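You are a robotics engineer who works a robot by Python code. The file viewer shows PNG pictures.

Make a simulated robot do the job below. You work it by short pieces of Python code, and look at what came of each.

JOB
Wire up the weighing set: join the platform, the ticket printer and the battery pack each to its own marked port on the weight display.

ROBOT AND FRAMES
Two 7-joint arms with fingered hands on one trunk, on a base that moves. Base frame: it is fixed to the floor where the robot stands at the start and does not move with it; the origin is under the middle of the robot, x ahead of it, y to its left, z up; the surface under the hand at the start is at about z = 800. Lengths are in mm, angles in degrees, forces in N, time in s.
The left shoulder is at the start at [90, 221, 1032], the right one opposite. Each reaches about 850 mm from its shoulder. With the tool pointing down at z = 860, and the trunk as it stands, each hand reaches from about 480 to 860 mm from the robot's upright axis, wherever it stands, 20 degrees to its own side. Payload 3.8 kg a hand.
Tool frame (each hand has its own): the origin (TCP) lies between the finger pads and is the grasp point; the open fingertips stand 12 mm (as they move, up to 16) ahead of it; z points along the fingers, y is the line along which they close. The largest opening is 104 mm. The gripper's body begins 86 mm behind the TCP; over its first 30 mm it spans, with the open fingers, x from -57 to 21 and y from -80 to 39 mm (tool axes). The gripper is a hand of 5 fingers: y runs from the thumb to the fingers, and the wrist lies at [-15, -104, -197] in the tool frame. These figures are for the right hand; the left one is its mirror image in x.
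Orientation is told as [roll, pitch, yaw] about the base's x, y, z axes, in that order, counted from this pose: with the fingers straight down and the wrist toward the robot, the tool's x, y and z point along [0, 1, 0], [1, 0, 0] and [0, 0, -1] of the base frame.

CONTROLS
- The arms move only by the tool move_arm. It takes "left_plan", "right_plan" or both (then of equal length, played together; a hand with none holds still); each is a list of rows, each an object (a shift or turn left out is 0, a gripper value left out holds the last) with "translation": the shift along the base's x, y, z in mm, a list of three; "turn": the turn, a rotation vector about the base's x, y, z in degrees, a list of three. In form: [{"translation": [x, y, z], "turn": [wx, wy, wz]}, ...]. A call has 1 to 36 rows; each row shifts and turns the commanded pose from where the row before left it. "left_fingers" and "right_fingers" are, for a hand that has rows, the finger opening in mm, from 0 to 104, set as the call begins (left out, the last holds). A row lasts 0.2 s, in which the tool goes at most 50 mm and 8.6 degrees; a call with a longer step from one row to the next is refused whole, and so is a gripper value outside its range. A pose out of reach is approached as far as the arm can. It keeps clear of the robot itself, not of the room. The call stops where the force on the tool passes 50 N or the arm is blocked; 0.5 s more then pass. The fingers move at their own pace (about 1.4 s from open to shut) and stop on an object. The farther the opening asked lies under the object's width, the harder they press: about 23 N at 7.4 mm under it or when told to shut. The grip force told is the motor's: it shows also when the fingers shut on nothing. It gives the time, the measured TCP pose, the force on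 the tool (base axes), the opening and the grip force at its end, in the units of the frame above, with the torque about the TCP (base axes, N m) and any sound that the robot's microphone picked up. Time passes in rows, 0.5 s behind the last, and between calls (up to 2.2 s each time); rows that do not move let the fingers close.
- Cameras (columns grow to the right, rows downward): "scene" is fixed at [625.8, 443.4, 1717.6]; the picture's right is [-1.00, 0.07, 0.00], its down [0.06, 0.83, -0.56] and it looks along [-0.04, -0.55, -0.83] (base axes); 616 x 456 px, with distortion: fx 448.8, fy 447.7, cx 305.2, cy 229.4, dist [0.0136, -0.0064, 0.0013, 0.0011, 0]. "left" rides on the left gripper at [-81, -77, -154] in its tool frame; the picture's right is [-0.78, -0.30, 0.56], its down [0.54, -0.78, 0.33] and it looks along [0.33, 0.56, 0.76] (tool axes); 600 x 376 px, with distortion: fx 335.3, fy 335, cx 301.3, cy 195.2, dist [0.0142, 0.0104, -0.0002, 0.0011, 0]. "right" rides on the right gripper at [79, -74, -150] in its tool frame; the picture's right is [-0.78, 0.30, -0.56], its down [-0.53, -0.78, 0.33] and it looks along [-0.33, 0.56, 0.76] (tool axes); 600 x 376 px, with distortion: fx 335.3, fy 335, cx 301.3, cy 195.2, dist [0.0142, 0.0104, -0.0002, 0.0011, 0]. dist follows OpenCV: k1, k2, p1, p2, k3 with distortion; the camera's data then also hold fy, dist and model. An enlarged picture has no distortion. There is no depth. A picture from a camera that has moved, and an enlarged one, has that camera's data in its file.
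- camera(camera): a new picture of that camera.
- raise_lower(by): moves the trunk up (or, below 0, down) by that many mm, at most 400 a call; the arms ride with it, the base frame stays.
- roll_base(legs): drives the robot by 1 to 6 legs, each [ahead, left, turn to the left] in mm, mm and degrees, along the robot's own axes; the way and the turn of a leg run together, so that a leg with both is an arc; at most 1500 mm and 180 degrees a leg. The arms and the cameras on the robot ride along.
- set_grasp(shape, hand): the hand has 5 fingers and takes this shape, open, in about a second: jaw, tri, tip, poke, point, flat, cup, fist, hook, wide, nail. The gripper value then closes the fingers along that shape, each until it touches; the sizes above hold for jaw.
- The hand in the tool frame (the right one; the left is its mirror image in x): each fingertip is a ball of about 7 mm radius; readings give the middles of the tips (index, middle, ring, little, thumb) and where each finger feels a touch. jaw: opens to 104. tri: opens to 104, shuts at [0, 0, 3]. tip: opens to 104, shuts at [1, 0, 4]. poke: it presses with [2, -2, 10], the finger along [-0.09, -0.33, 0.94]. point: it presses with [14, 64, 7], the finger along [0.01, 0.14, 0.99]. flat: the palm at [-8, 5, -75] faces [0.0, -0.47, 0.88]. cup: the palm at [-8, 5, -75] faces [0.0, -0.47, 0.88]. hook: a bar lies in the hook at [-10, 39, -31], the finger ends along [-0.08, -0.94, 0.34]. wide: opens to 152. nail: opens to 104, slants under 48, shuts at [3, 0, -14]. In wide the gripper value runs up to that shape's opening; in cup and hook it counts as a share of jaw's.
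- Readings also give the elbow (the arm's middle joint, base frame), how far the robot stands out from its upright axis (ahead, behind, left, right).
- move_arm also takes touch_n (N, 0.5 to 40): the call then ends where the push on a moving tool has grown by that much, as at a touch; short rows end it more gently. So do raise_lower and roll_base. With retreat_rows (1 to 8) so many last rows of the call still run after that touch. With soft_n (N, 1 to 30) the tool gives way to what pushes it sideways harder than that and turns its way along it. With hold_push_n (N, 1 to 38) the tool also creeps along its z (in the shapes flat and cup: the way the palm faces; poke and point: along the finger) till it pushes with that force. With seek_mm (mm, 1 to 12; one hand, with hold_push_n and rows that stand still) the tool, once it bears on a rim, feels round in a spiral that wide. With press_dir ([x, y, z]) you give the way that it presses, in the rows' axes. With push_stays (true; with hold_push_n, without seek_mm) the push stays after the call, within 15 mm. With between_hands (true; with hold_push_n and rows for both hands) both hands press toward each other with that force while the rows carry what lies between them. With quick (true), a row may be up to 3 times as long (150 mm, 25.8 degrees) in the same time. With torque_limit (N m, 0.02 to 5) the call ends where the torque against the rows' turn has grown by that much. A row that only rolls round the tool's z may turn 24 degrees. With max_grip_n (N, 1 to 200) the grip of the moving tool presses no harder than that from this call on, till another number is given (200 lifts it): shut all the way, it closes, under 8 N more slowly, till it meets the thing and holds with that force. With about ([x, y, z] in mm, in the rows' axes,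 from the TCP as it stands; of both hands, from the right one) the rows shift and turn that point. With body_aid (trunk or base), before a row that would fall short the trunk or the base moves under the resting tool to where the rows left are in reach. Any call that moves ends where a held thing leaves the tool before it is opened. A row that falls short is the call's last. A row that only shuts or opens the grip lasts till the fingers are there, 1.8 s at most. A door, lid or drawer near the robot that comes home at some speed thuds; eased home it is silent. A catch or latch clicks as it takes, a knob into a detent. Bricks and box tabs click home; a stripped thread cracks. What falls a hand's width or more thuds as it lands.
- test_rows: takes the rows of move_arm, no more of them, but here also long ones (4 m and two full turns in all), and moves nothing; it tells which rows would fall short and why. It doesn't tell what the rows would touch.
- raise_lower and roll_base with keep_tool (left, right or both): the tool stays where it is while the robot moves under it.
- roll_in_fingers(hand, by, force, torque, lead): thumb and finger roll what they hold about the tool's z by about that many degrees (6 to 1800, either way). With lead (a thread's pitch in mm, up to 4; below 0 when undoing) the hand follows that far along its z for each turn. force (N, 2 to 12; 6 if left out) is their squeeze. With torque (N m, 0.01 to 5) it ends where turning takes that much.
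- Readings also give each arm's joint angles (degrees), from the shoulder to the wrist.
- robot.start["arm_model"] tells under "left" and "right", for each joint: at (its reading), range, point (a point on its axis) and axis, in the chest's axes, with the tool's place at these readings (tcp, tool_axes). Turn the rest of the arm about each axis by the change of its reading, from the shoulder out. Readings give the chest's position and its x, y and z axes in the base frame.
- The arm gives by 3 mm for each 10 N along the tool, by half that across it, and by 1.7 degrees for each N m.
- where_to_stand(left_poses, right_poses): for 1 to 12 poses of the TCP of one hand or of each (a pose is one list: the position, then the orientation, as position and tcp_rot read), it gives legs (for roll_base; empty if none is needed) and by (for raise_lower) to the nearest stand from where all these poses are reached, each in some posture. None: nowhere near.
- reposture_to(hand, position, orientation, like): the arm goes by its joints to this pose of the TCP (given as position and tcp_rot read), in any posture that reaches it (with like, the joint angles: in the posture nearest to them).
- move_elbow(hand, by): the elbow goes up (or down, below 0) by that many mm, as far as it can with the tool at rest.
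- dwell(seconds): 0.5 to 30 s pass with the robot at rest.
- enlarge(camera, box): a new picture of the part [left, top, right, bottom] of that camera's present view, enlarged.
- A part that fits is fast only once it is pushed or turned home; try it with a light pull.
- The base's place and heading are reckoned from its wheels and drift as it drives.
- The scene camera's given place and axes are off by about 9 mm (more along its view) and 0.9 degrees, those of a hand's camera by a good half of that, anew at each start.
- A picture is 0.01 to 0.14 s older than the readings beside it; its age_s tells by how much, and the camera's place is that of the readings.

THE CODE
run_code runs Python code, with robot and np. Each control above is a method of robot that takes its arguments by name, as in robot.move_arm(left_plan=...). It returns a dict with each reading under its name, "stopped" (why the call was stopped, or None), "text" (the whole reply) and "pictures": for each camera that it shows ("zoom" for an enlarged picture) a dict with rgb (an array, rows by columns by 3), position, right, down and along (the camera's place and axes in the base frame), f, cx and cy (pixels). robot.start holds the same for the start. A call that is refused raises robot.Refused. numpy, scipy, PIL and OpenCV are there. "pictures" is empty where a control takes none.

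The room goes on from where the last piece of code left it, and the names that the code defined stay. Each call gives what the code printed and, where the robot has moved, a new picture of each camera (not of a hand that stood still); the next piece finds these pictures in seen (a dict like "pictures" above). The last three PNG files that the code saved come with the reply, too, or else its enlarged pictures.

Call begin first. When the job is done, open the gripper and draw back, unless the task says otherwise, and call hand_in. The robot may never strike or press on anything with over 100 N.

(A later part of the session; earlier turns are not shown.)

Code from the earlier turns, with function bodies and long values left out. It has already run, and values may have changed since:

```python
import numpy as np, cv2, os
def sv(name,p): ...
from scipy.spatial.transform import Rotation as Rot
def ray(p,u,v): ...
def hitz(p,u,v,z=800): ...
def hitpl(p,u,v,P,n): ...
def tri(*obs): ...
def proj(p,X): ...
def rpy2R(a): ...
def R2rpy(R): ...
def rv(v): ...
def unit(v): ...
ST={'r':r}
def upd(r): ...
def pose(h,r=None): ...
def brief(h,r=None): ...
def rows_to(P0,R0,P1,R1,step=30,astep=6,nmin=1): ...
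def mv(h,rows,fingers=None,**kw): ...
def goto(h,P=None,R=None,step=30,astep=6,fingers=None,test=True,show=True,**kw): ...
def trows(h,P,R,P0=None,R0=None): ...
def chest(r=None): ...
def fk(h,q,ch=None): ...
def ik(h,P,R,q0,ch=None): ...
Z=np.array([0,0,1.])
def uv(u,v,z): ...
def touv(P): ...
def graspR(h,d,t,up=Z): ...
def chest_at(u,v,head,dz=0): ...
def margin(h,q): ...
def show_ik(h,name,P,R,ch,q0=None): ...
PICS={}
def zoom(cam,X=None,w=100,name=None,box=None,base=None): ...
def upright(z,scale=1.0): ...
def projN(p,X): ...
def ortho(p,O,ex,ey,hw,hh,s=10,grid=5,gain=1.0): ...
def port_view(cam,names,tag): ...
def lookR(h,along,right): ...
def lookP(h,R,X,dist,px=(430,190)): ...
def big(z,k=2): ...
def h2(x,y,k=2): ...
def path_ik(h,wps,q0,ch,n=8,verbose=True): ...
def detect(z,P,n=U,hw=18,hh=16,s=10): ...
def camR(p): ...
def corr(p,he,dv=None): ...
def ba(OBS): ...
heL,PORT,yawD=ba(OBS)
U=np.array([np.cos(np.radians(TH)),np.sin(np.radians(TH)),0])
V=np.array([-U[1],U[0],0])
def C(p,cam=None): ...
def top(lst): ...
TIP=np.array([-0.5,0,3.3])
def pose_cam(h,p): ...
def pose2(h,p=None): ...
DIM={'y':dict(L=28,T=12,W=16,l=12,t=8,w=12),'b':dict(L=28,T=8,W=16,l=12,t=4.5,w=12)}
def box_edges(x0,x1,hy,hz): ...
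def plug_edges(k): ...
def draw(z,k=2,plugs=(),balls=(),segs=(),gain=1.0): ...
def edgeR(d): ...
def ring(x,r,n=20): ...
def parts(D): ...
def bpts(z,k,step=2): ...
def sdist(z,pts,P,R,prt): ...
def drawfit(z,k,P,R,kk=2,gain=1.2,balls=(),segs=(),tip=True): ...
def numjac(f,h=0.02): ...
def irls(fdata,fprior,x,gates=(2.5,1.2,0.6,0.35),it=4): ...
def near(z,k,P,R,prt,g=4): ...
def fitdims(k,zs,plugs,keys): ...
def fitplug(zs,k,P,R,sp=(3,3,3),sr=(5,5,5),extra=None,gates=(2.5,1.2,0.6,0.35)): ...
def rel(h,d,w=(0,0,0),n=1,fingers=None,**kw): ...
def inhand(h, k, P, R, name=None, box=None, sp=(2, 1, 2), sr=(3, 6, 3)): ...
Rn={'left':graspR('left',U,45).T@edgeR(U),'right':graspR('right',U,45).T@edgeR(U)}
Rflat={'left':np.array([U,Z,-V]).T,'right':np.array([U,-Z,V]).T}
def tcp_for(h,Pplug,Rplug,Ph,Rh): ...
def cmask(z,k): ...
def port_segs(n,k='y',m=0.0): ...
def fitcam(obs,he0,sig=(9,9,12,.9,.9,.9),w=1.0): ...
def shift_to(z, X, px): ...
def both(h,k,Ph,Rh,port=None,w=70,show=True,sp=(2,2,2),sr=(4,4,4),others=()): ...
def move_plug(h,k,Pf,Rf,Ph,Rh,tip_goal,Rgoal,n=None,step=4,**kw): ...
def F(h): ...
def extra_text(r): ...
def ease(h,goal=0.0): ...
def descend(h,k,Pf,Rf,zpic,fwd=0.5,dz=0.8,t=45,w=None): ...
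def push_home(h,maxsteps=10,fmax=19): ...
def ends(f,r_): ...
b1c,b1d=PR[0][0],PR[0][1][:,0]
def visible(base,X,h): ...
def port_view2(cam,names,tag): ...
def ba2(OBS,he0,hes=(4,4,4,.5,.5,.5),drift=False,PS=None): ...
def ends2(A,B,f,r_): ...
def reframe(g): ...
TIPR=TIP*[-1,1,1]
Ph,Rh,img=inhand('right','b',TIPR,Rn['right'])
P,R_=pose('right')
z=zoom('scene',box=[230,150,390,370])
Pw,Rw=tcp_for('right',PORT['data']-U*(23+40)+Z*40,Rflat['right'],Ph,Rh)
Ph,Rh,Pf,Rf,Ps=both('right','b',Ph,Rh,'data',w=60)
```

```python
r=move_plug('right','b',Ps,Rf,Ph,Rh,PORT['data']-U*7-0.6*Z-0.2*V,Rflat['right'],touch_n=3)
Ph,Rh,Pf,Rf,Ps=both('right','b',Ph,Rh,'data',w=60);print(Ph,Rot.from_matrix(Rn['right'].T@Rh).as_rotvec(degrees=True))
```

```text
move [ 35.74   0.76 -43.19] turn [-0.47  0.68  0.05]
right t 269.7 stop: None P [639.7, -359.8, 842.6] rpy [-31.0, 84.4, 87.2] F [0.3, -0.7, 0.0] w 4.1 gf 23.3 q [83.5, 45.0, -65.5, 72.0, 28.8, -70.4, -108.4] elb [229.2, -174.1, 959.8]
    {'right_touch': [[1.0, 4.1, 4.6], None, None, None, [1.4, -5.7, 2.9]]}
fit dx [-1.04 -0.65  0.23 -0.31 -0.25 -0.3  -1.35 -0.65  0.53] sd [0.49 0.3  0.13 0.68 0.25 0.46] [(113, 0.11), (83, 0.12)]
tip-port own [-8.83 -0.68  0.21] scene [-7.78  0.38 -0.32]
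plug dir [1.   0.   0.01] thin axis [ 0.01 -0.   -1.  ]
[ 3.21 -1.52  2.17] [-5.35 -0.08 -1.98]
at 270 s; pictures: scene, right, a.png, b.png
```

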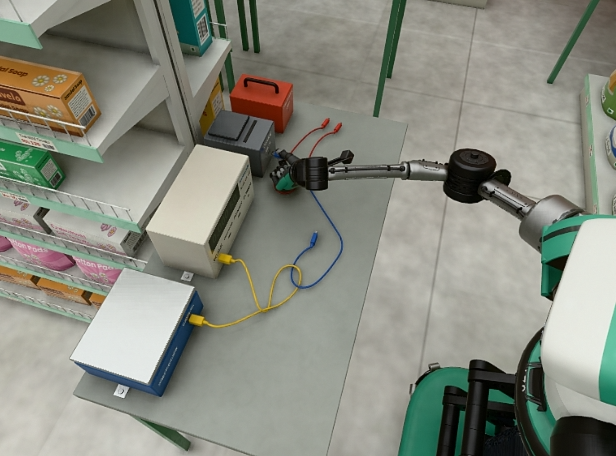

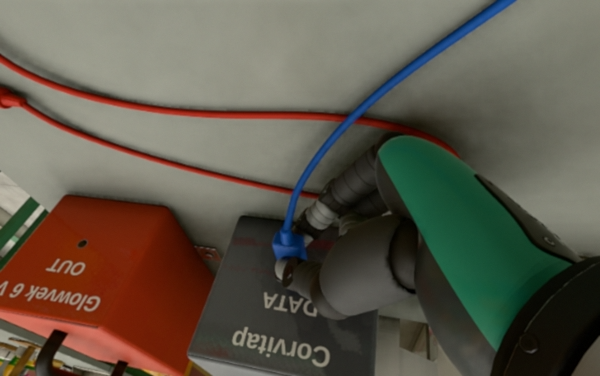

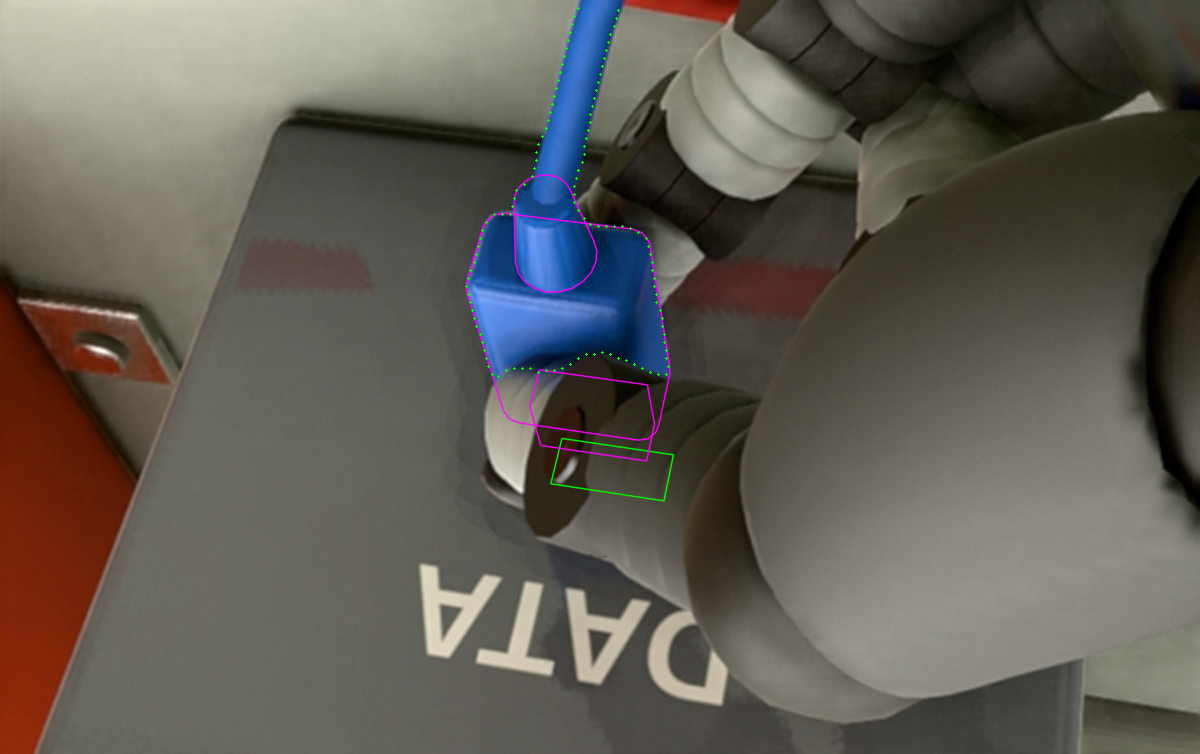

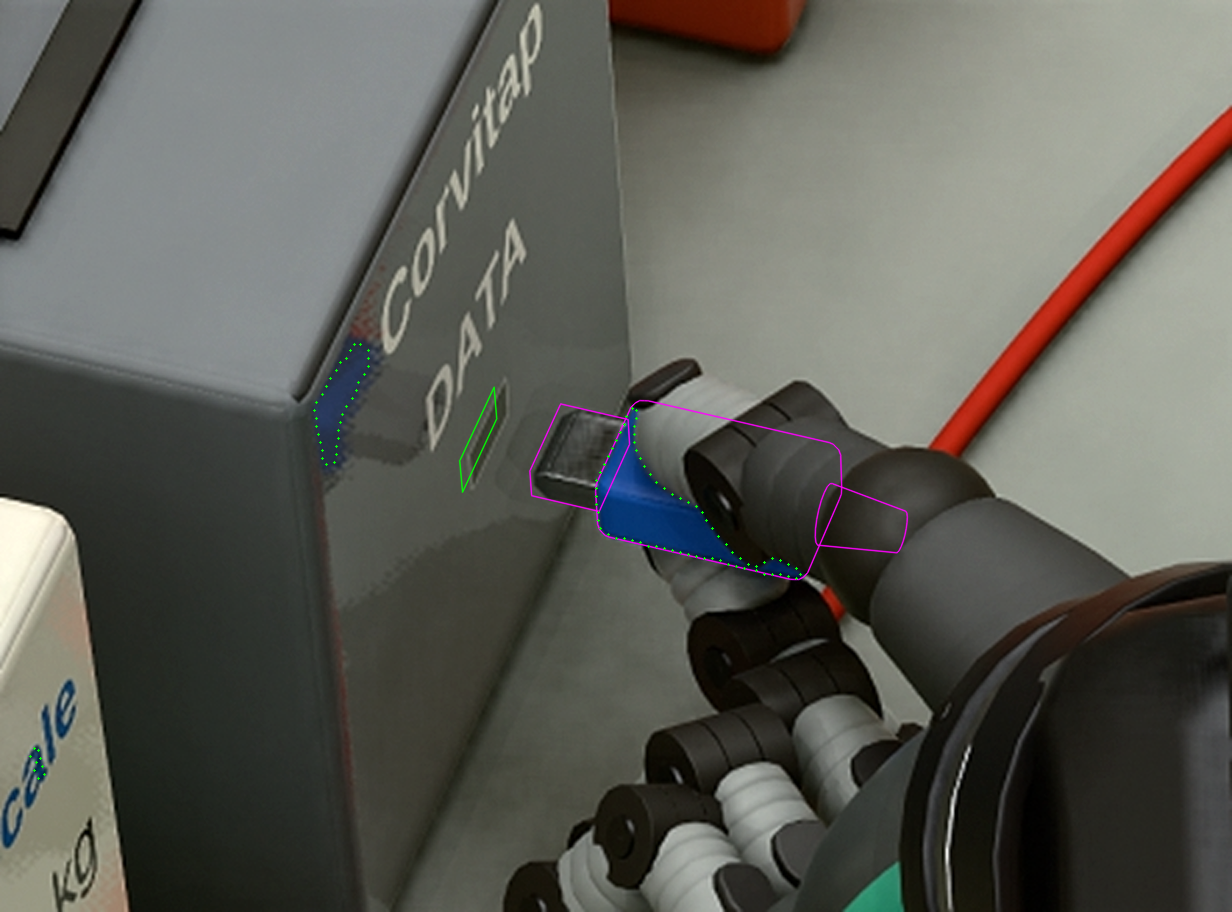

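```python
def text_offset(zref,znow,n,win):
    # win: (x0,x1,z0,z1) in mm from the port's middle, x to the right; gives where the real port lies from the model in znow
    zr=C(zref);c=detect(zr,PORT[n])[0];s=10
    x0,x1,z0,z1=win;o=-V*(x0+x1)/2+Z*(z0+z1)/2
    T=ortho(zr,c+o,-V,Z,(x1-x0)/2,(z1-z0)/2,s,0).astype(np.float32).mean(2)
    I=ortho(znow,PORT[n]+o,-V,Z,(x1-x0)/2+4,(z1-z0)/2+4,s,0).astype(np.float32).mean(2)
    m=cv2.matchTemplate(I,T,cv2.TM_CCOEFF_NORMED);_,mx,_,loc=cv2.minMaxLoc(m)
    d=-V*(loc[0]-40)/s-Z*(loc[1]-40)/s;print('match',round(mx,2),'real port - model',touv(d));return d
d=text_offset(PICS['x3_data'],C(PICS['own']),'data',(-3,19,10,24))
tip=Pf+Rf[:,0]*23;print('own, corrected',touv(tip-PORT['data']-d))
```

```text
match 0.97 real port - model [ 0.  -1.3  0.1]
own, corrected [-8.83  0.62  0.11]
at 270 s; pictures: none, as the robot has not moved
```

```python
r=rel('right',-0.5*V+3*U,n=2)
r=rel('right',U*10,n=12,touch_n=4);brief('right');print(F('right'))
Ph,Rh,Pf,Rf,Ps=both('right','b',Ph,Rh,'data',w=60);print(Ph,Rot.from_matrix(Rn['right'].T@Rh).as_rotvec(degrees=True))
```

```text
right t 273.6 stop: stopped in row 12 (right hand): the force on the tool changed by as much as was asked; the commanded pose now lies on the row's line, as far along as the tool got P [649.6, -363.2, 843.6] rpy [-31.9, 84.4, 86.6] F [-1.5, 0.9, -0.3] w 4.2 gf 23.1 q [84.4, 42.7, -65.5, 68.2, 28.6, -69.3, -109.5] elb [240.4, -167.4, 959.1]
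    {'right_touch': [[1.9, 3.7, 4.4], None, None, None, [2.0, -5.7, 3.6]]}
[-1.72  0.34 -0.3 ]
fit dx [-0.28  0.19 -0.3   2.47  1.29 -2.25 -2.72 -1.09  0.85] sd [0.52 0.33 0.15 0.72 0.27 0.47] [(119, 0.15), (82, 0.11)]
tip-port own [ 0.81 -2.83  0.04] scene [ 3.   -0.89 -0.81]
plug dir [ 1.   -0.02  0.05] thin axis [ 0.05  0.04 -1.  ]
[ 3.64 -1.35  2.18] [-2.85  1.06 -4.28]
at 274 s; pictures: scene, right, a.png, b.png
```

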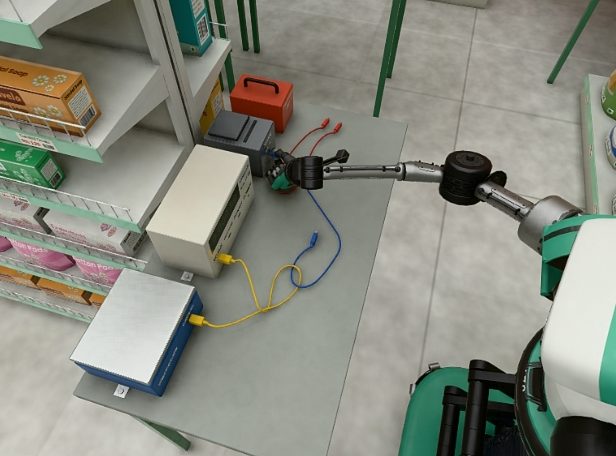

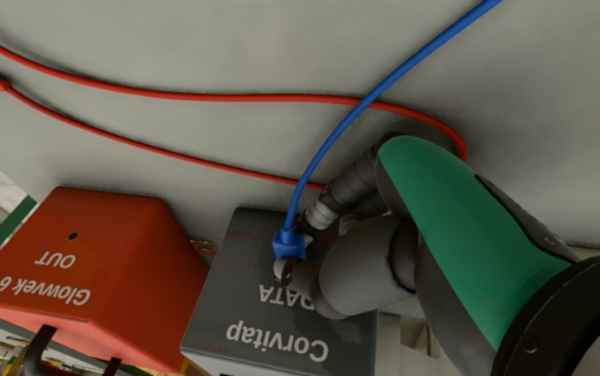

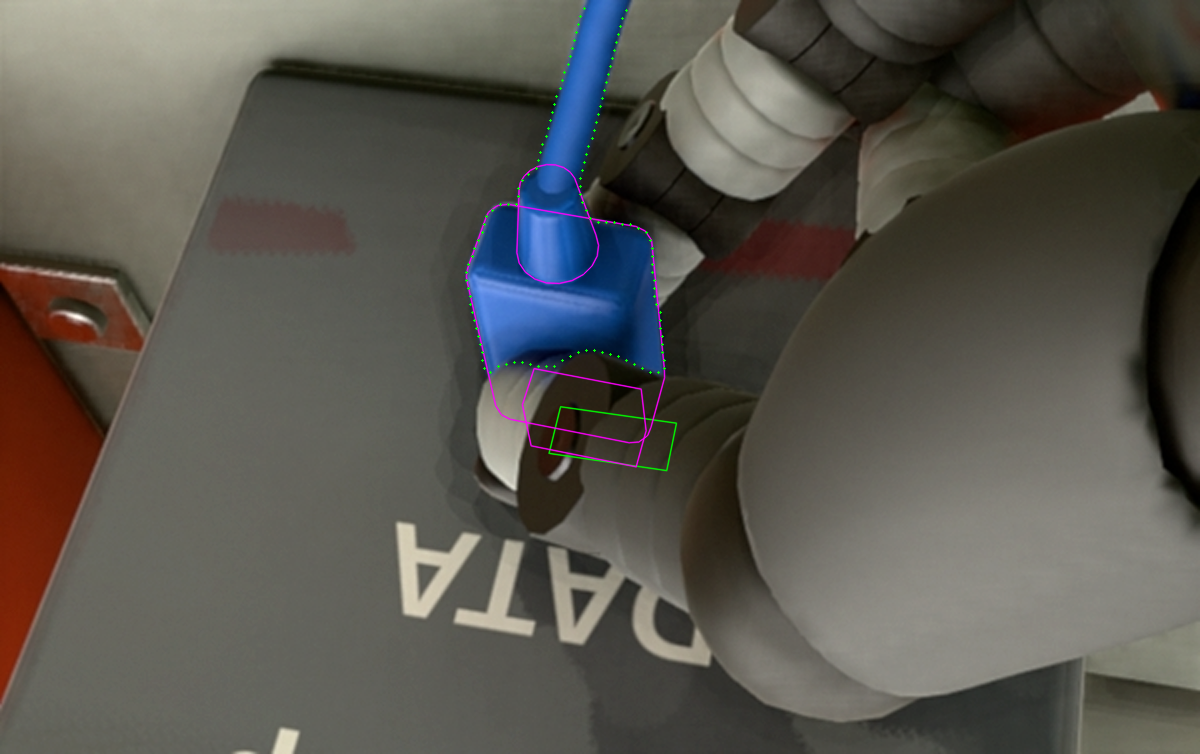

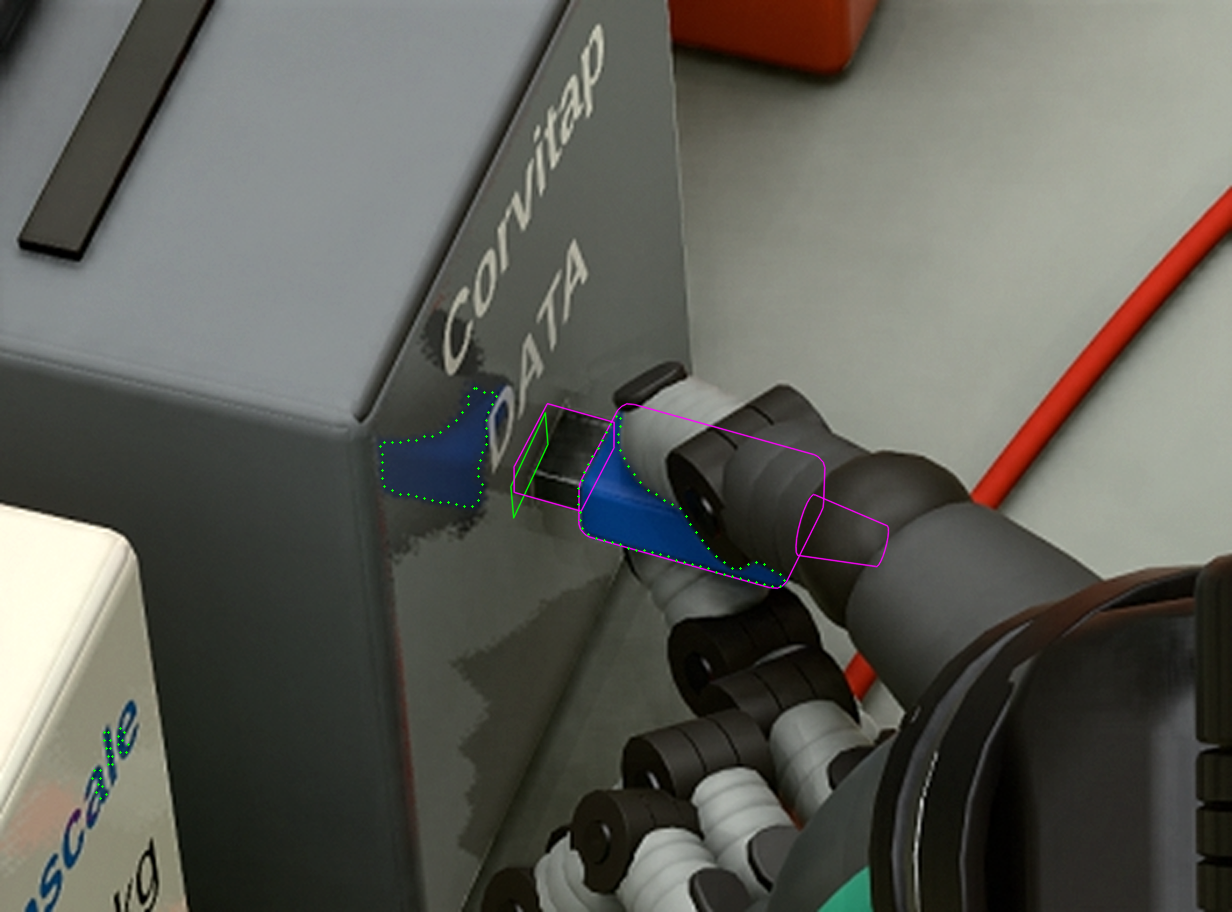

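```python
r=rel('right',0.8*Z-0.2*V,n=1)
print(push_home('right'))
Ph,Rh,Pf,Rf,Ps=both('right','b',Ph,Rh,'data',w=60);print(Ph,Rot.from_matrix(Rn['right'].T@Rh).as_rotvec(degrees=True))
```

```text
[-6.2   0.12 -1.3 ] [ 734.31 -123.84  843.5 ] 23.1 []
[-8.04  0.21 -0.6 ] [ 734.59 -123.74  843.5 ] 23.1 []
[-10.63   1.52  -1.8 ] [ 734.61 -123.2   844.  ] 22.6 []
[-14.07   2.84  -1.6 ] [ 737.21 -124.83  843.  ] 23.1 []
[-10.55   0.7   -0.3 ] [ 740.7  -124.22  844.8 ] 22.7 ['heard: snap']
[-10.67  -1.04  -0.6 ] [ 741.65 -123.88  844.1 ] 23.0 []
[-14.23   1.51  -0.2 ] [ 742.03 -124.06  844.  ] 23.3 []
[-18.41   1.61  -0.1 ] [ 742.76 -124.02  844.7 ] 23.2 []
True
fit dx [-1.4  -0.32 -0.01 -1.9  -2.31  1.38 -2.4  -0.82  0.65] sd [0.5  0.33 0.14 0.82 0.29 0.44] [(119, 0.15), (54, 0.13)]
tip-port own [ 8.33 -1.21  0.75] scene [10.31  0.37  0.1 ]
plug dir [1.   0.01 0.02] thin axis [ 0.02  0.01 -1.  ]
[ 4.57 -1.56  1.11] [-4.83 -1.15 -2.83]
at 282 s; pictures: scene, right, a.png, b.png
```

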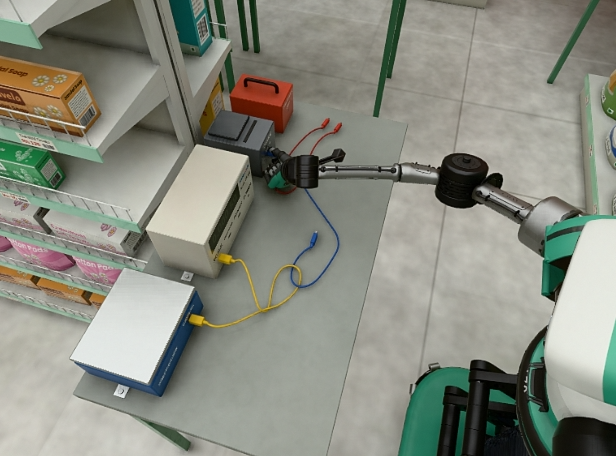

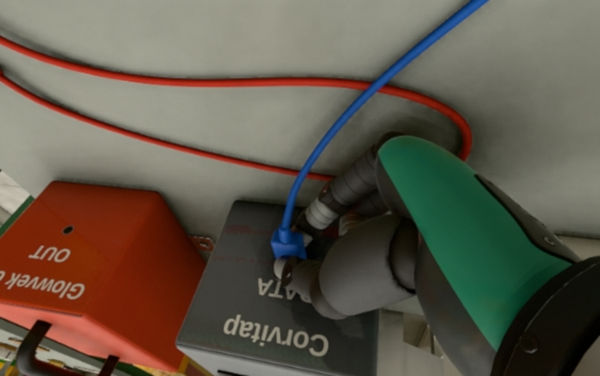

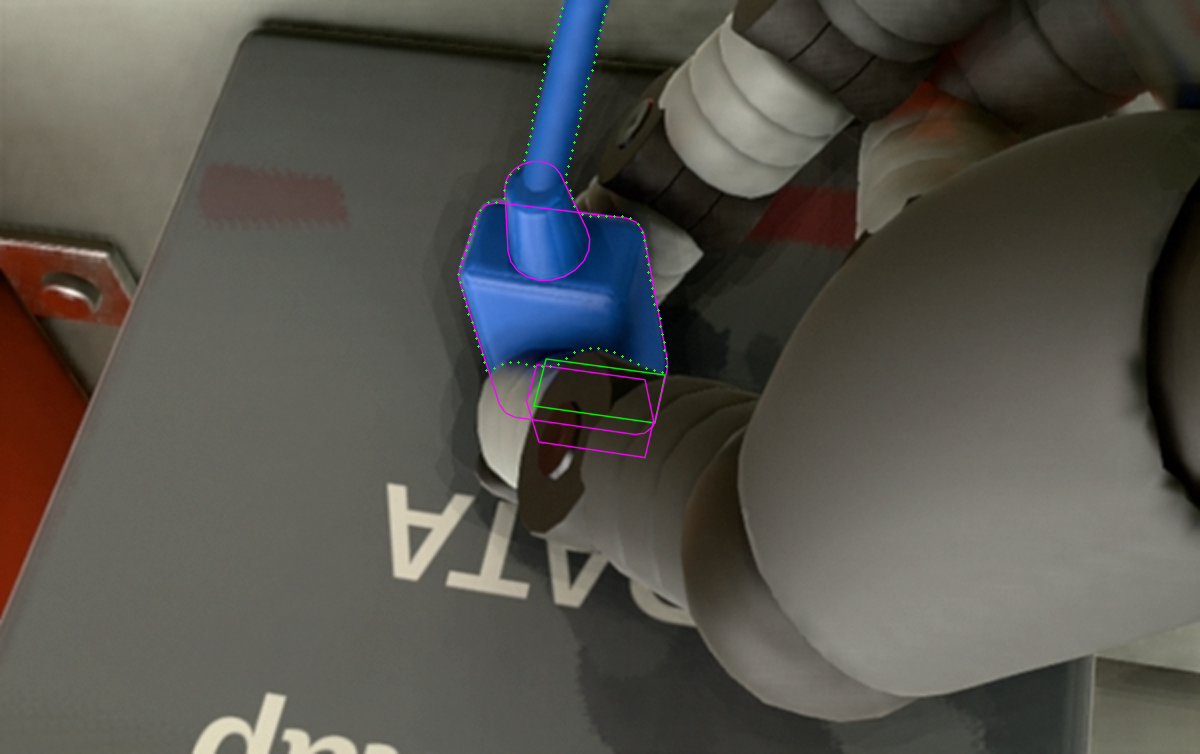

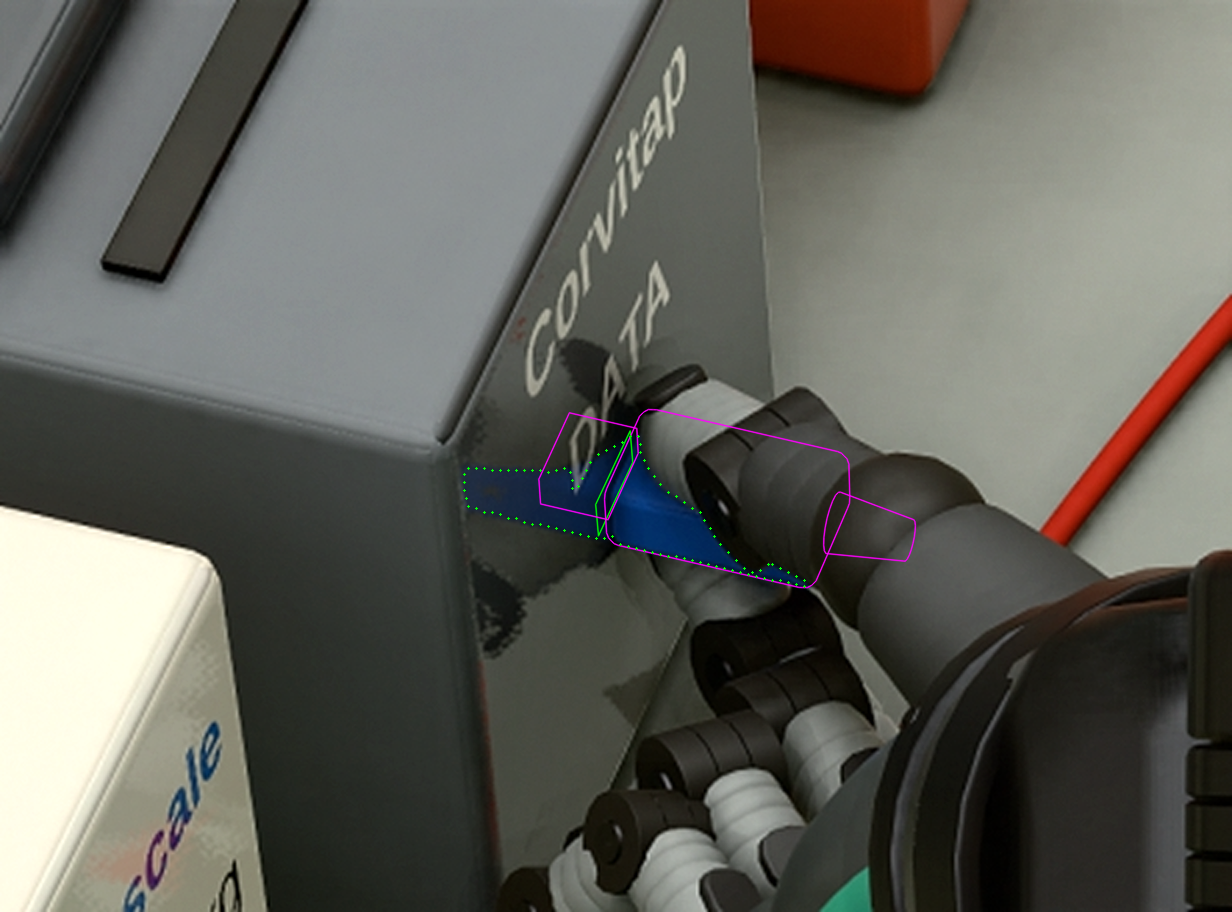

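```python
def ease(h,goal=0.0,tol=1.3):
    for i in range(8):
        r=mv(h,[{}]*3);f=F(h)
        print('  F',f,touv(pose(h)[0]),extra_text(r))
        if abs(f[0]-goal)<tol: break
        r=rel(h,U*np.clip((f[0]-goal)/4.0,-3,3),n=2)
        if extra_text(r): print(extra_text(r))
ease('right',2.8);ease('right',0,1.6)
r=mv('right',[{}]*5,fingers=19);brief('right')
r=rel('right',V*28-U*10+Z*1,n=8,touch_n=4);brief('right')
r=rel('right',Z*70-U*20,n=6,touch_n=4);brief('right')
z=zoom('scene',box=[230,120,390,320]);sv('a.png',z)
```

```text
F [-19.51   2.28   0.77] [ 743.   -123.82  844.6 ] []
  F [-14.28   1.64  -0.6 ] [ 742.72 -123.92  844.6 ] []
  F [-6.63 -0.65 -0.63] [ 741.87 -123.91  844.3 ] []
  F [-1.94 -0.27 -1.1 ] [ 739.89 -124.61  844.4 ] []
  F [ 0.12  0.08 -1.3 ] [ 739.42 -124.78  844.5 ] []
  F [ 1.77  0.65 -1.11] [ 739.82 -124.11  844.4 ] []
  F [ 1.8   0.93 -1.15] [ 739.72 -124.14  844.4 ] []
  F [ 1.9   0.93 -1.09] [ 739.82 -124.11  844.4 ] []
  F [ 2.14  1.06 -1.35] [ 739.82 -124.11  844.3 ] []
  F [ 0.13  1.06 -1.32] [ 740.   -124.04  844.4 ] []
right t 295.9 stop: None P [654.9, -365.6, 844.5] rpy [-31.5, 84.3, 87.0] F [0.1, 0.1, -0.33] w 20.9 gf 0.1 q [85.0, 41.3, -65.3, 65.7, 28.6, -68.7, -110.6] elb [246.3, -163.5, 962.2]
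right t 297.9 stop: None P [657.4, -338.1, 844.6] rpy [-31.3, 84.5, 87.2] F [-0.4, -0.5, -0.2] w 20.9 gf 0.0 q [84.2, 41.2, -65.5, 70.8, 27.2, -72.6, -107.3] elb [246.9, -162.4, 954.9]
right t 301.4 stop: None P [637.6, -328.9, 916.4] rpy [-31.2, 84.4, 87.2] F [0.1, 0.1, 0.4] w 20.9 gf 0.1 q [88.2, 45.5, -62.4, 79.5, 30.8, -81.2, -110.3] elb [233.4, -176.7, 979.5]
at 301 s; pictures: scene, right, a.png
```

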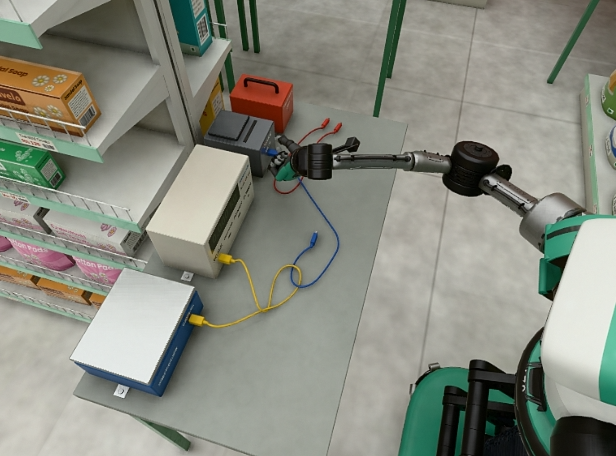

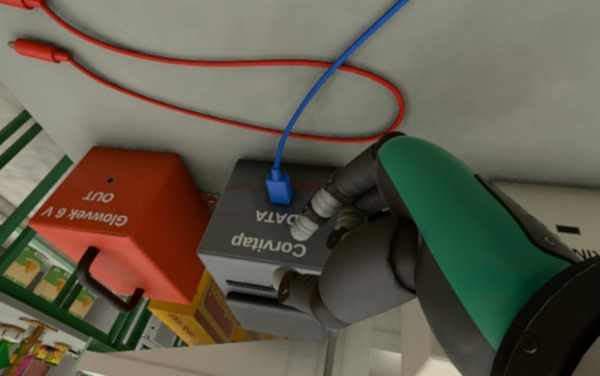

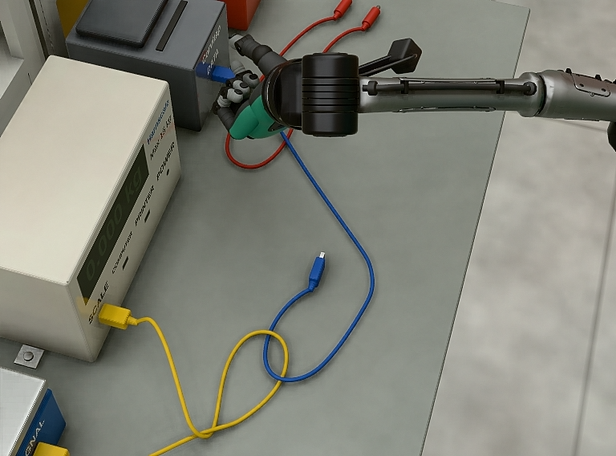

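```python
Rg=graspR('right',b1d,48);Pg=b1c-Rg@TIPR
print(trows('right',Pg+Z*100,Rg)[:100])
r=goto('right',Pg+Z*100,Rg,fingers=22,show=False)
r=goto('right',Pg+Z*35,Rg)
z=zoom('right',box=[180,180,340,320],name='g6');G=C(z)
Pf,Rf=fitplug([G],'b',b1c,edgeR(b1d),sp=(3,4,1),sr=(1,.3,8),gates=(5,2.5,1.2,.6,.35));print(touv(Pf),touv(Rf[:,0]))
Pt,Rt=pose_cam('right',z);ft=np.array(ST['r']['right_fingertips'])
sv('a.png',drawfit(G,'b',Pf,Rf,balls=[(Pt+Rt@ft[0],7),(Pt+Rt@ft[4],7)]))
```

```text
every row is in reach
right fingertips at the last pose, as now bent (base frame): [[580.0, -126.0, 
right t 306.7 stop: None P [564.3, -118.1, 847.1] rpy [-48.1, 0.1, -12.8] F [0.2, -0.4, -0.1] w 22.1 gf 0.1 q [62.1, 33.1, -47.4, 111.6, -1.8, -105.6, 9.4] elb [232.2, -123.4, 869.7]
   err [-0.25  0.08  0.52] rot 0.21
fit dx [ 3.73  2.13 -1.24  0.26  0.04 -8.1 ] sd [0.6  0.28 0.28 0.59 0.22 0.32] [(160, 0.09)]
[574.29  72.68 807.76] [-0.02 -1.   -0.  ]
at 307 s; pictures: scene, right, a.png
```

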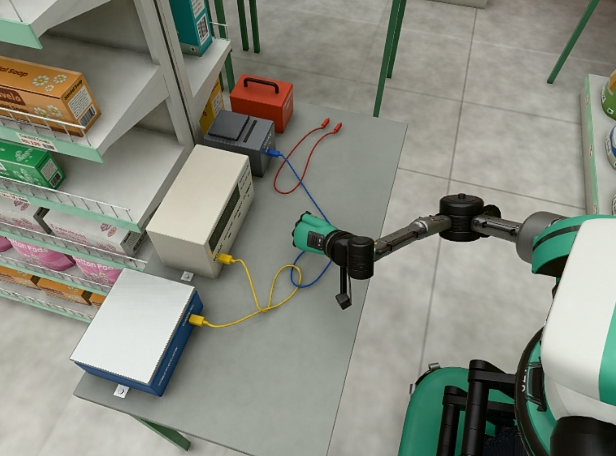

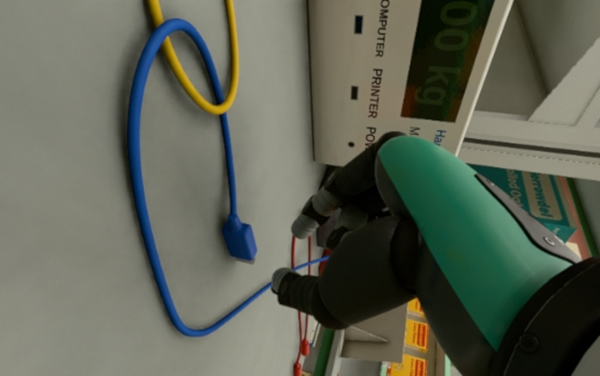

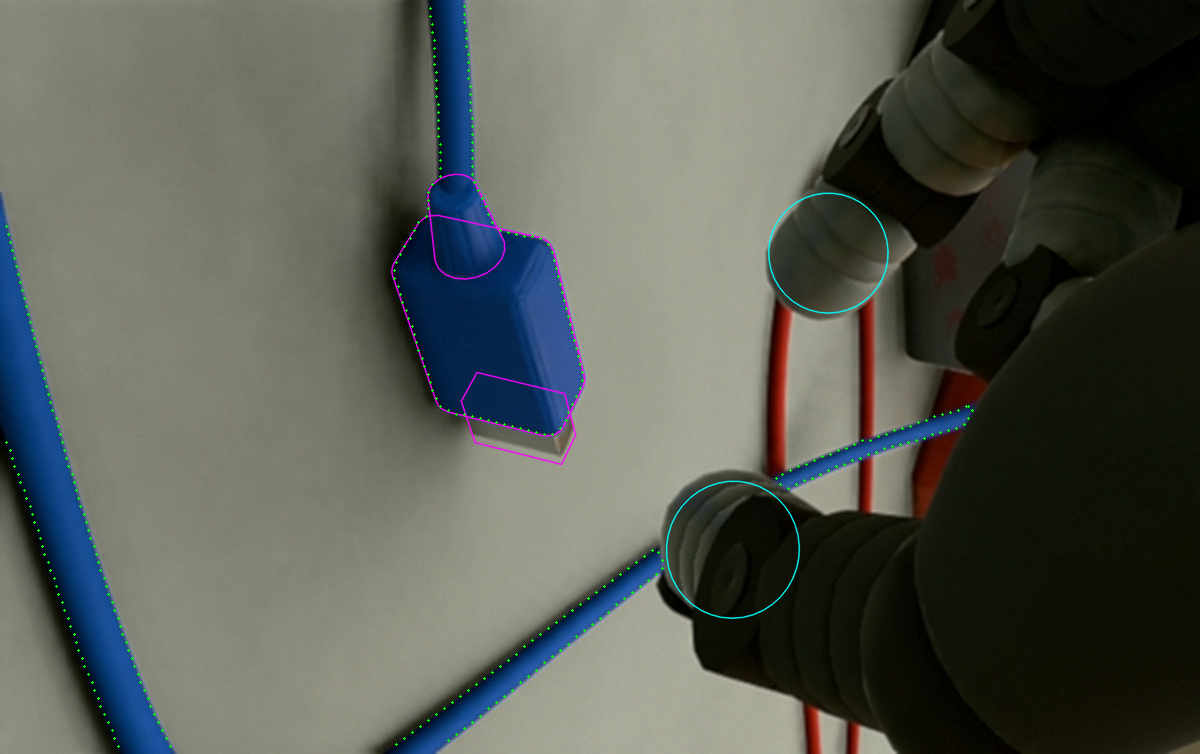

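```python
Pf,Rf=descend('right','b',Pf,Rf,PICS['g6'],fwd=-1.5,dz=1.8,t=48)
```

```text
descend [  1.88  -1.95 -35.02] [ 0.19 -0.18 -8.08]
right t 310.0 stop: None P [566.8, -119.7, 812.7] rpy [-47.7, 0.2, -20.5] F [-0.5, -0.2, 0.5] w 22.1 gf 0.0 q [60.8, 29.2, -49.3, 105.0, -6.9, -107.5, 15.3] elb [237.8, -107.9, 857.5]
fit dx [ 0.51  0.19  1.09  0.07 -0.02  0.01] sd [0.56 0.26 0.17 0.27 0.19 0.3 ] [(145, 0.09)]
tips rel. plug [-4.14 -0.07  2.48]
at 310 s; pictures: scene, right, a.png
```

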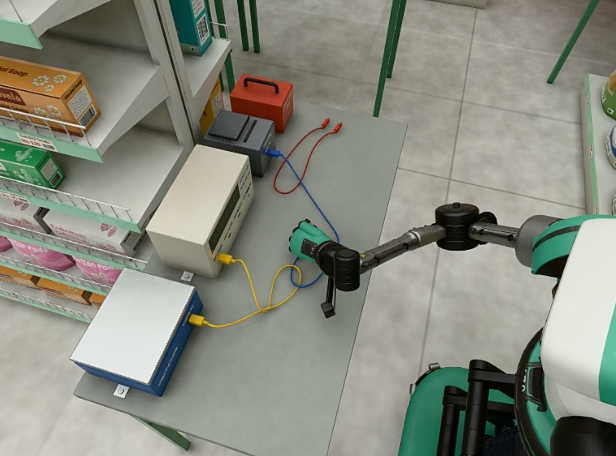

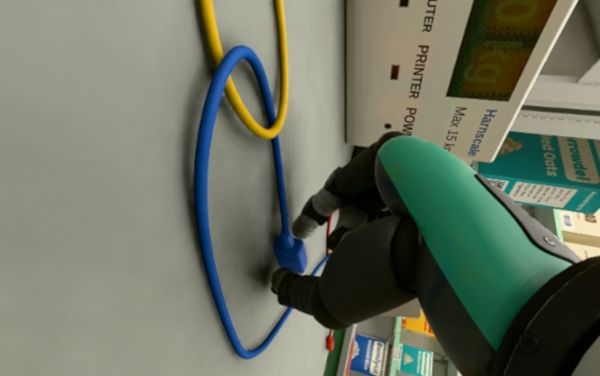

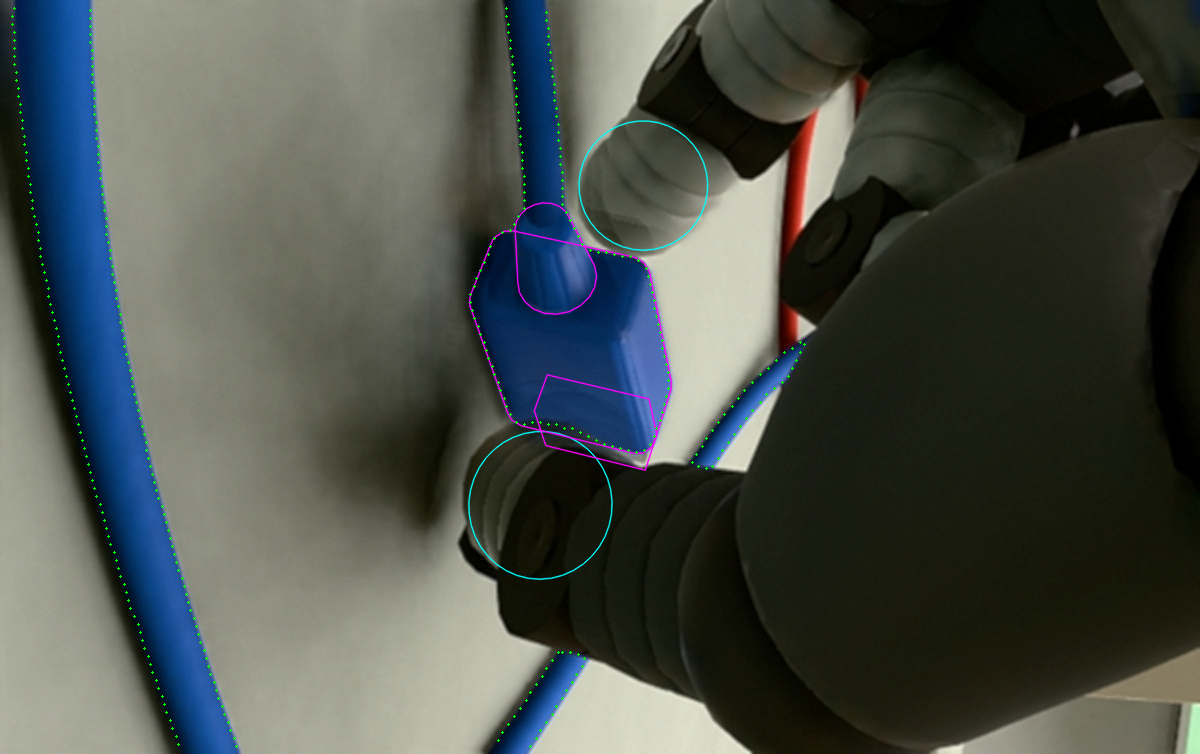

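```python
r=rel('right',Rf[:,0]*2.0-Z*1.0,n=2,touch_n=2)
r=mv('right',[{}]*6,fingers=0);brief('right')
r=rel('right',[0,0,40],n=8);brief('right')
Ph,Rh,img=inhand('right','b',TIPR,Rn['right']);sv('c.png',img)
print(Ph,Rot.from_matrix(Rn['right'].T@Rh).as_rotvec(degrees=True))
Pw,Rw=tcp_for('right',PORT['prn']-U*(23+50)+Z*40,Rflat['right'],Ph,Rh);print(touv(Pw),trows('right',Pw,Rw)[:200])
```

```text
right t 313.0 stop: None P [565.4, -120.3, 812.6] rpy [-47.6, 0.1, -20.6] F [0.09, 0.0, 0.02] w 3.9 gf 22.5 q [60.7, 29.6, -49.1, 105.1, -6.8, -107.3, 15.3] elb [237.9, -106.6, 856.5]
    {'right_touch': [[1.4, 4.3, 3.6], None, None, None, [0.4, -6.6, 3.3]]}
right t 315.1 stop: None P [567.6, -121.8, 851.8] rpy [-47.6, 0.0, -20.6] F [0.2, 0.3, -0.3] w 3.9 gf 23.3 q [64.3, 28.7, -47.1, 106.1, -5.3, -110.7, 11.6] elb [254.9, -109.5, 869.3]
    {'right_touch': [[1.0, 4.7, 3.6], None, None, None, [-0.2, -6.3, 3.3]]}
fit dx [-0.99  2.17 -3.4   4.19  5.94 -3.73] sd [0.66 0.31 0.18 0.82 0.68 1.49] [(113, 0.12)]
[3.69 2.17 4.84] [ 4.19  5.94 -3.73]
[681.13  88.13 887.63] every row is in reach
right fingertips at the last pose, as now bent (base frame): [[671.0, -150.0, 879.0], [644.0, -93.0, 890.0], [655.0, -78.0, 890.0], [661.0, -66.0, 890.0], [667.0, -150.0, 898.0]]
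at 316 s; pictures: scene, right, c.png
```

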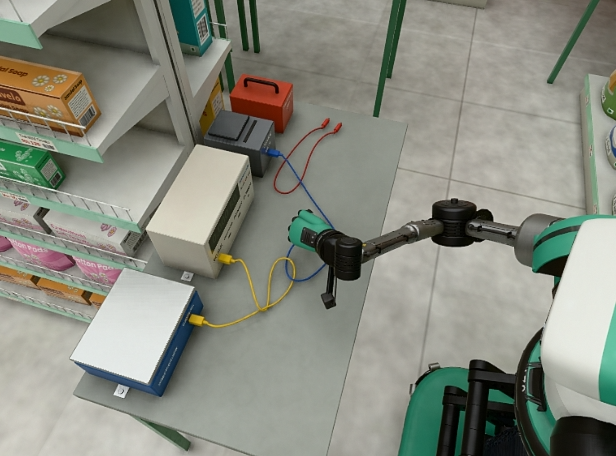

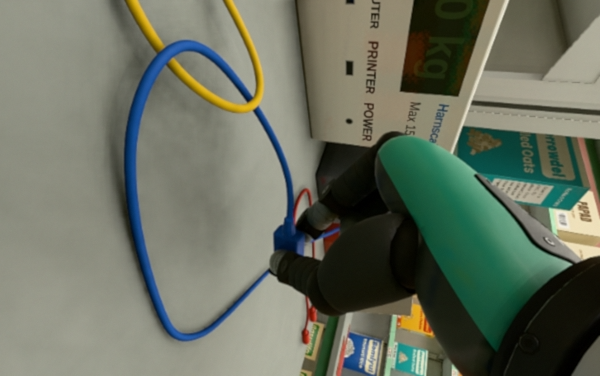

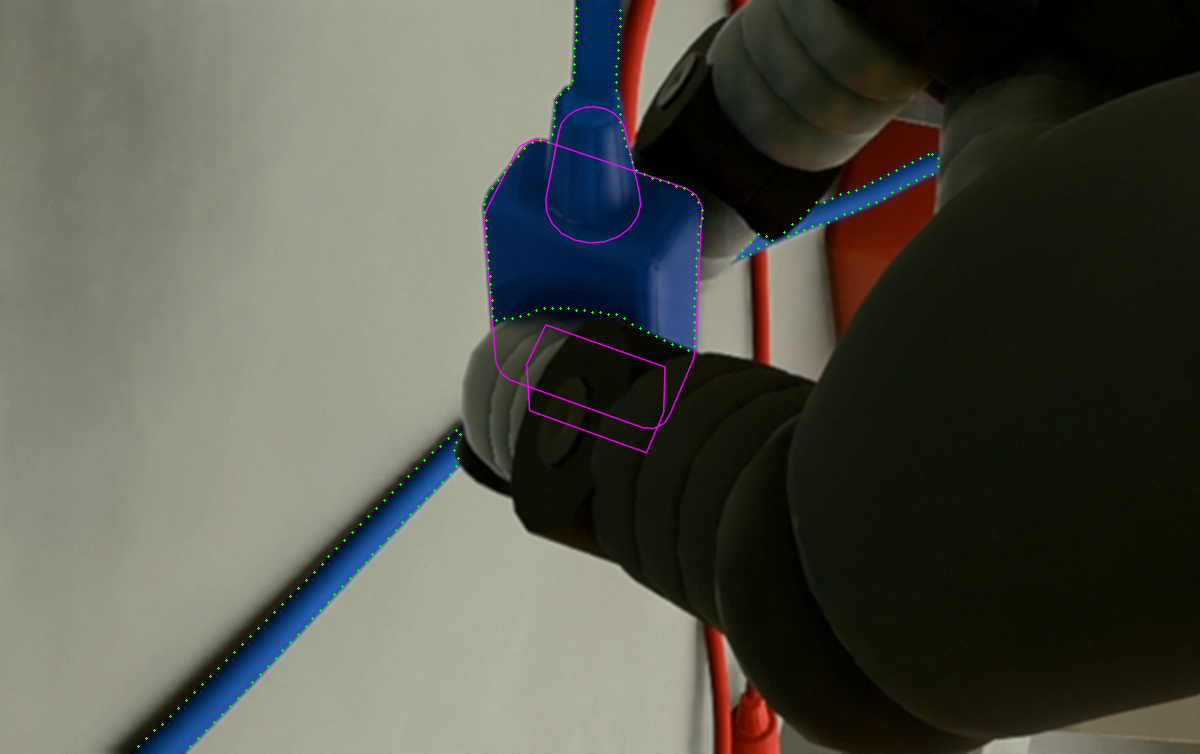

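```python
z=zoom('right',box=[230,195,350,305]);Pt,Rt=pose_cam('right',z);G=C(z)
for a in [-5,-10,-14]:
    Pf,Rf=fitplug([G],'b',Pt+Rt@Ph,Rt@Rn['right']@rv([4,5,a]),sp=(3,2,3),sr=(8,8,8),gates=(3,2,1.2,.6,.35))
    Ph2,Rh2=Rt.T@(Pf-Pt),Rt.T@Rf;print(Ph2,Rot.from_matrix(Rn['right'].T@Rh2).as_rotvec(degrees=True))
sv('a.png',drawfit(G,'b',Pf,Rf,gain=1.8));print(ST['r']['right_fingertips'])
```

```text
fit dx [  2.3   -0.02  -0.25   7.6   -4.55 -12.  ] sd [0.61 0.4  0.18 1.04 0.46 0.9 ] [(138, 0.11)]
[2.52 1.98 6.82] [ 10.86   0.52 -17.47]
fit dx [ 2.31  0.18 -0.25  7.57 -4.1  -7.12] sd [0.58 0.45 0.18 1.07 0.45 0.89] [(137, 0.11)]
[2.51 1.97 6.83] [ 10.88   0.49 -17.57]
fit dx [ 2.28  0.32 -0.25  7.53 -3.74 -3.2 ] sd [0.54 0.48 0.18 1.07 0.44 0.88] [(137, 0.11)]
[2.51 1.96 6.82] [ 10.89   0.46 -17.64]
[[1.8, 7.0, 4.0], [-8.3, -3.2, -57.9], [-24.5, -5.5, -65.1], [-36.8, -5.7, -70.6], [0.5, -10.9, 1.6]]
at 316 s; pictures: a.png
```

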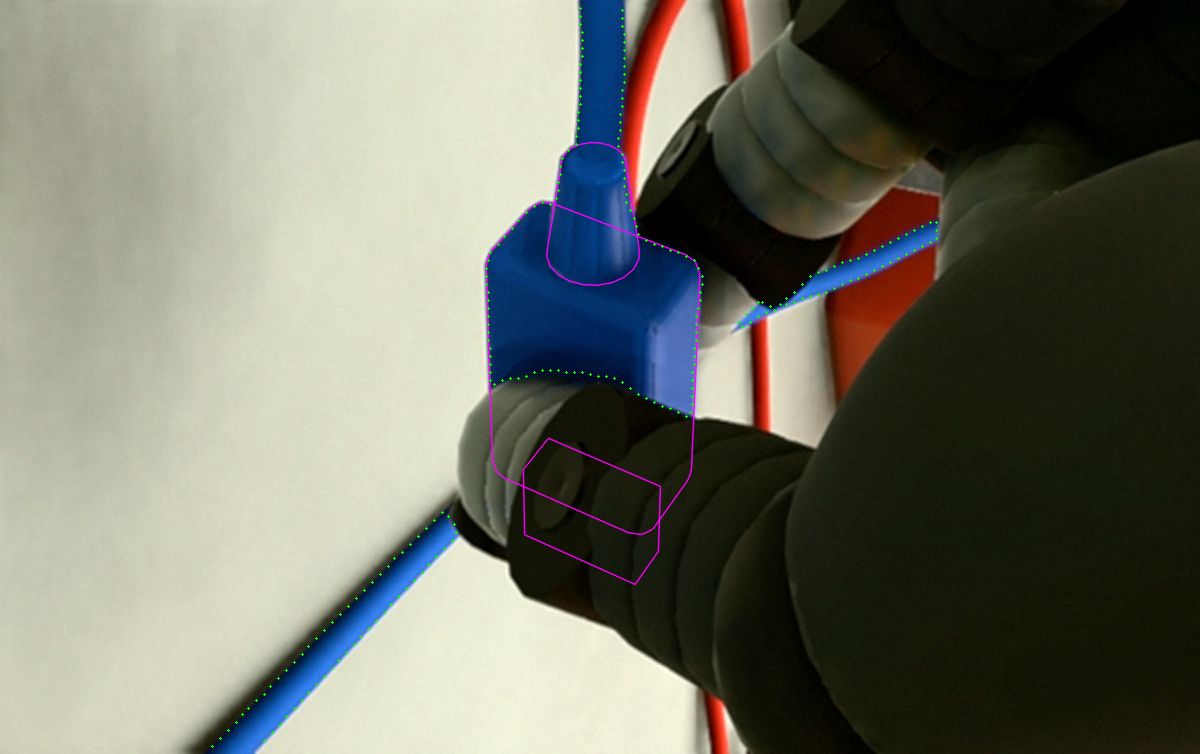

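```python
def inhand2(h,k,Ph,Rh,save='a.png'):
    z=zoom(h,box=[250,195,370,305] if h=='left' else [230,195,350,305]);Pt,Rt=pose_cam(h,z);G=C(z);best=None
    prt=parts(DIM[k])
    for P0,R0 in [(Ph,Rh),(TIP*[1 if h=='left' else -1,1,1],Rn[h])]:
        Pf,Rf=fitplug([G],k,Pt+Rt@P0,Rt@R0,sp=(3,2,3),sr=(8,8,8) if k!='r' else (.1,8,8),gates=(3,2,1.2,.6,.35))
        n=(np.abs(sdist(G,bpts(G,k),Pf,Rf,prt))<.25).sum()
        if best is None or n>best[0]: best=(n,Pf,Rf)
    _,Pf,Rf=best;Ph,Rh=Rt.T@(Pf-Pt),Rt.T@Rf
    print('in hand',Ph,Rot.from_matrix(Rn[h].T@Rh).as_rotvec(degrees=True),'tips',ST['r'][h+'_fingertips'][0],ST['r'][h+'_fingertips'][4])
    if save: sv(save,drawfit(G,k,Pf,Rf,gain=1.6))
    return Ph,Rh
Ph,Rh=Ph2,Rh2
r=rel('right',[0,0,-25],n=5,touch_n=2)
r=mv('right',[{}]*5,fingers=0,max_grip_n=7);brief('right')
Ph,Rh=inhand2('right','b',Ph,Rh)
```

```text
right t 319.0 stop: None P [566.9, -122.6, 826.1] rpy [-47.5, 0.1, -20.6] F [-0.2, 0.03, -0.18] w 3.0 gf 7.4 q [61.7, 29.1, -47.9, 105.6, -6.5, -108.5, 13.5] elb [241.6, -110.4, 862.0]
    {'right_touch': [[1.0, 3.0, 4.3], None, None, None, [0.3, -7.1, 2.7]]}
fit dx [-2.9  -2.59  0.87 23.13 10.16  7.39] sd [0.94 0.81 0.48 1.08 0.39 0.53] [(39, 0.19)]
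fit dx [ 4.23 -0.22 -2.01 -7.55 -0.97  3.  ] sd [0.66 0.32 0.19 0.75 0.33 0.55] [(119, 0.11)]
in hand [-0.84 -0.22  7.79] [-7.55 -0.97  3.  ] tips [1.3, 7.2, 3.7] [-0.9, -13.1, 2.7]
at 319 s; pictures: scene, right, a.png
```

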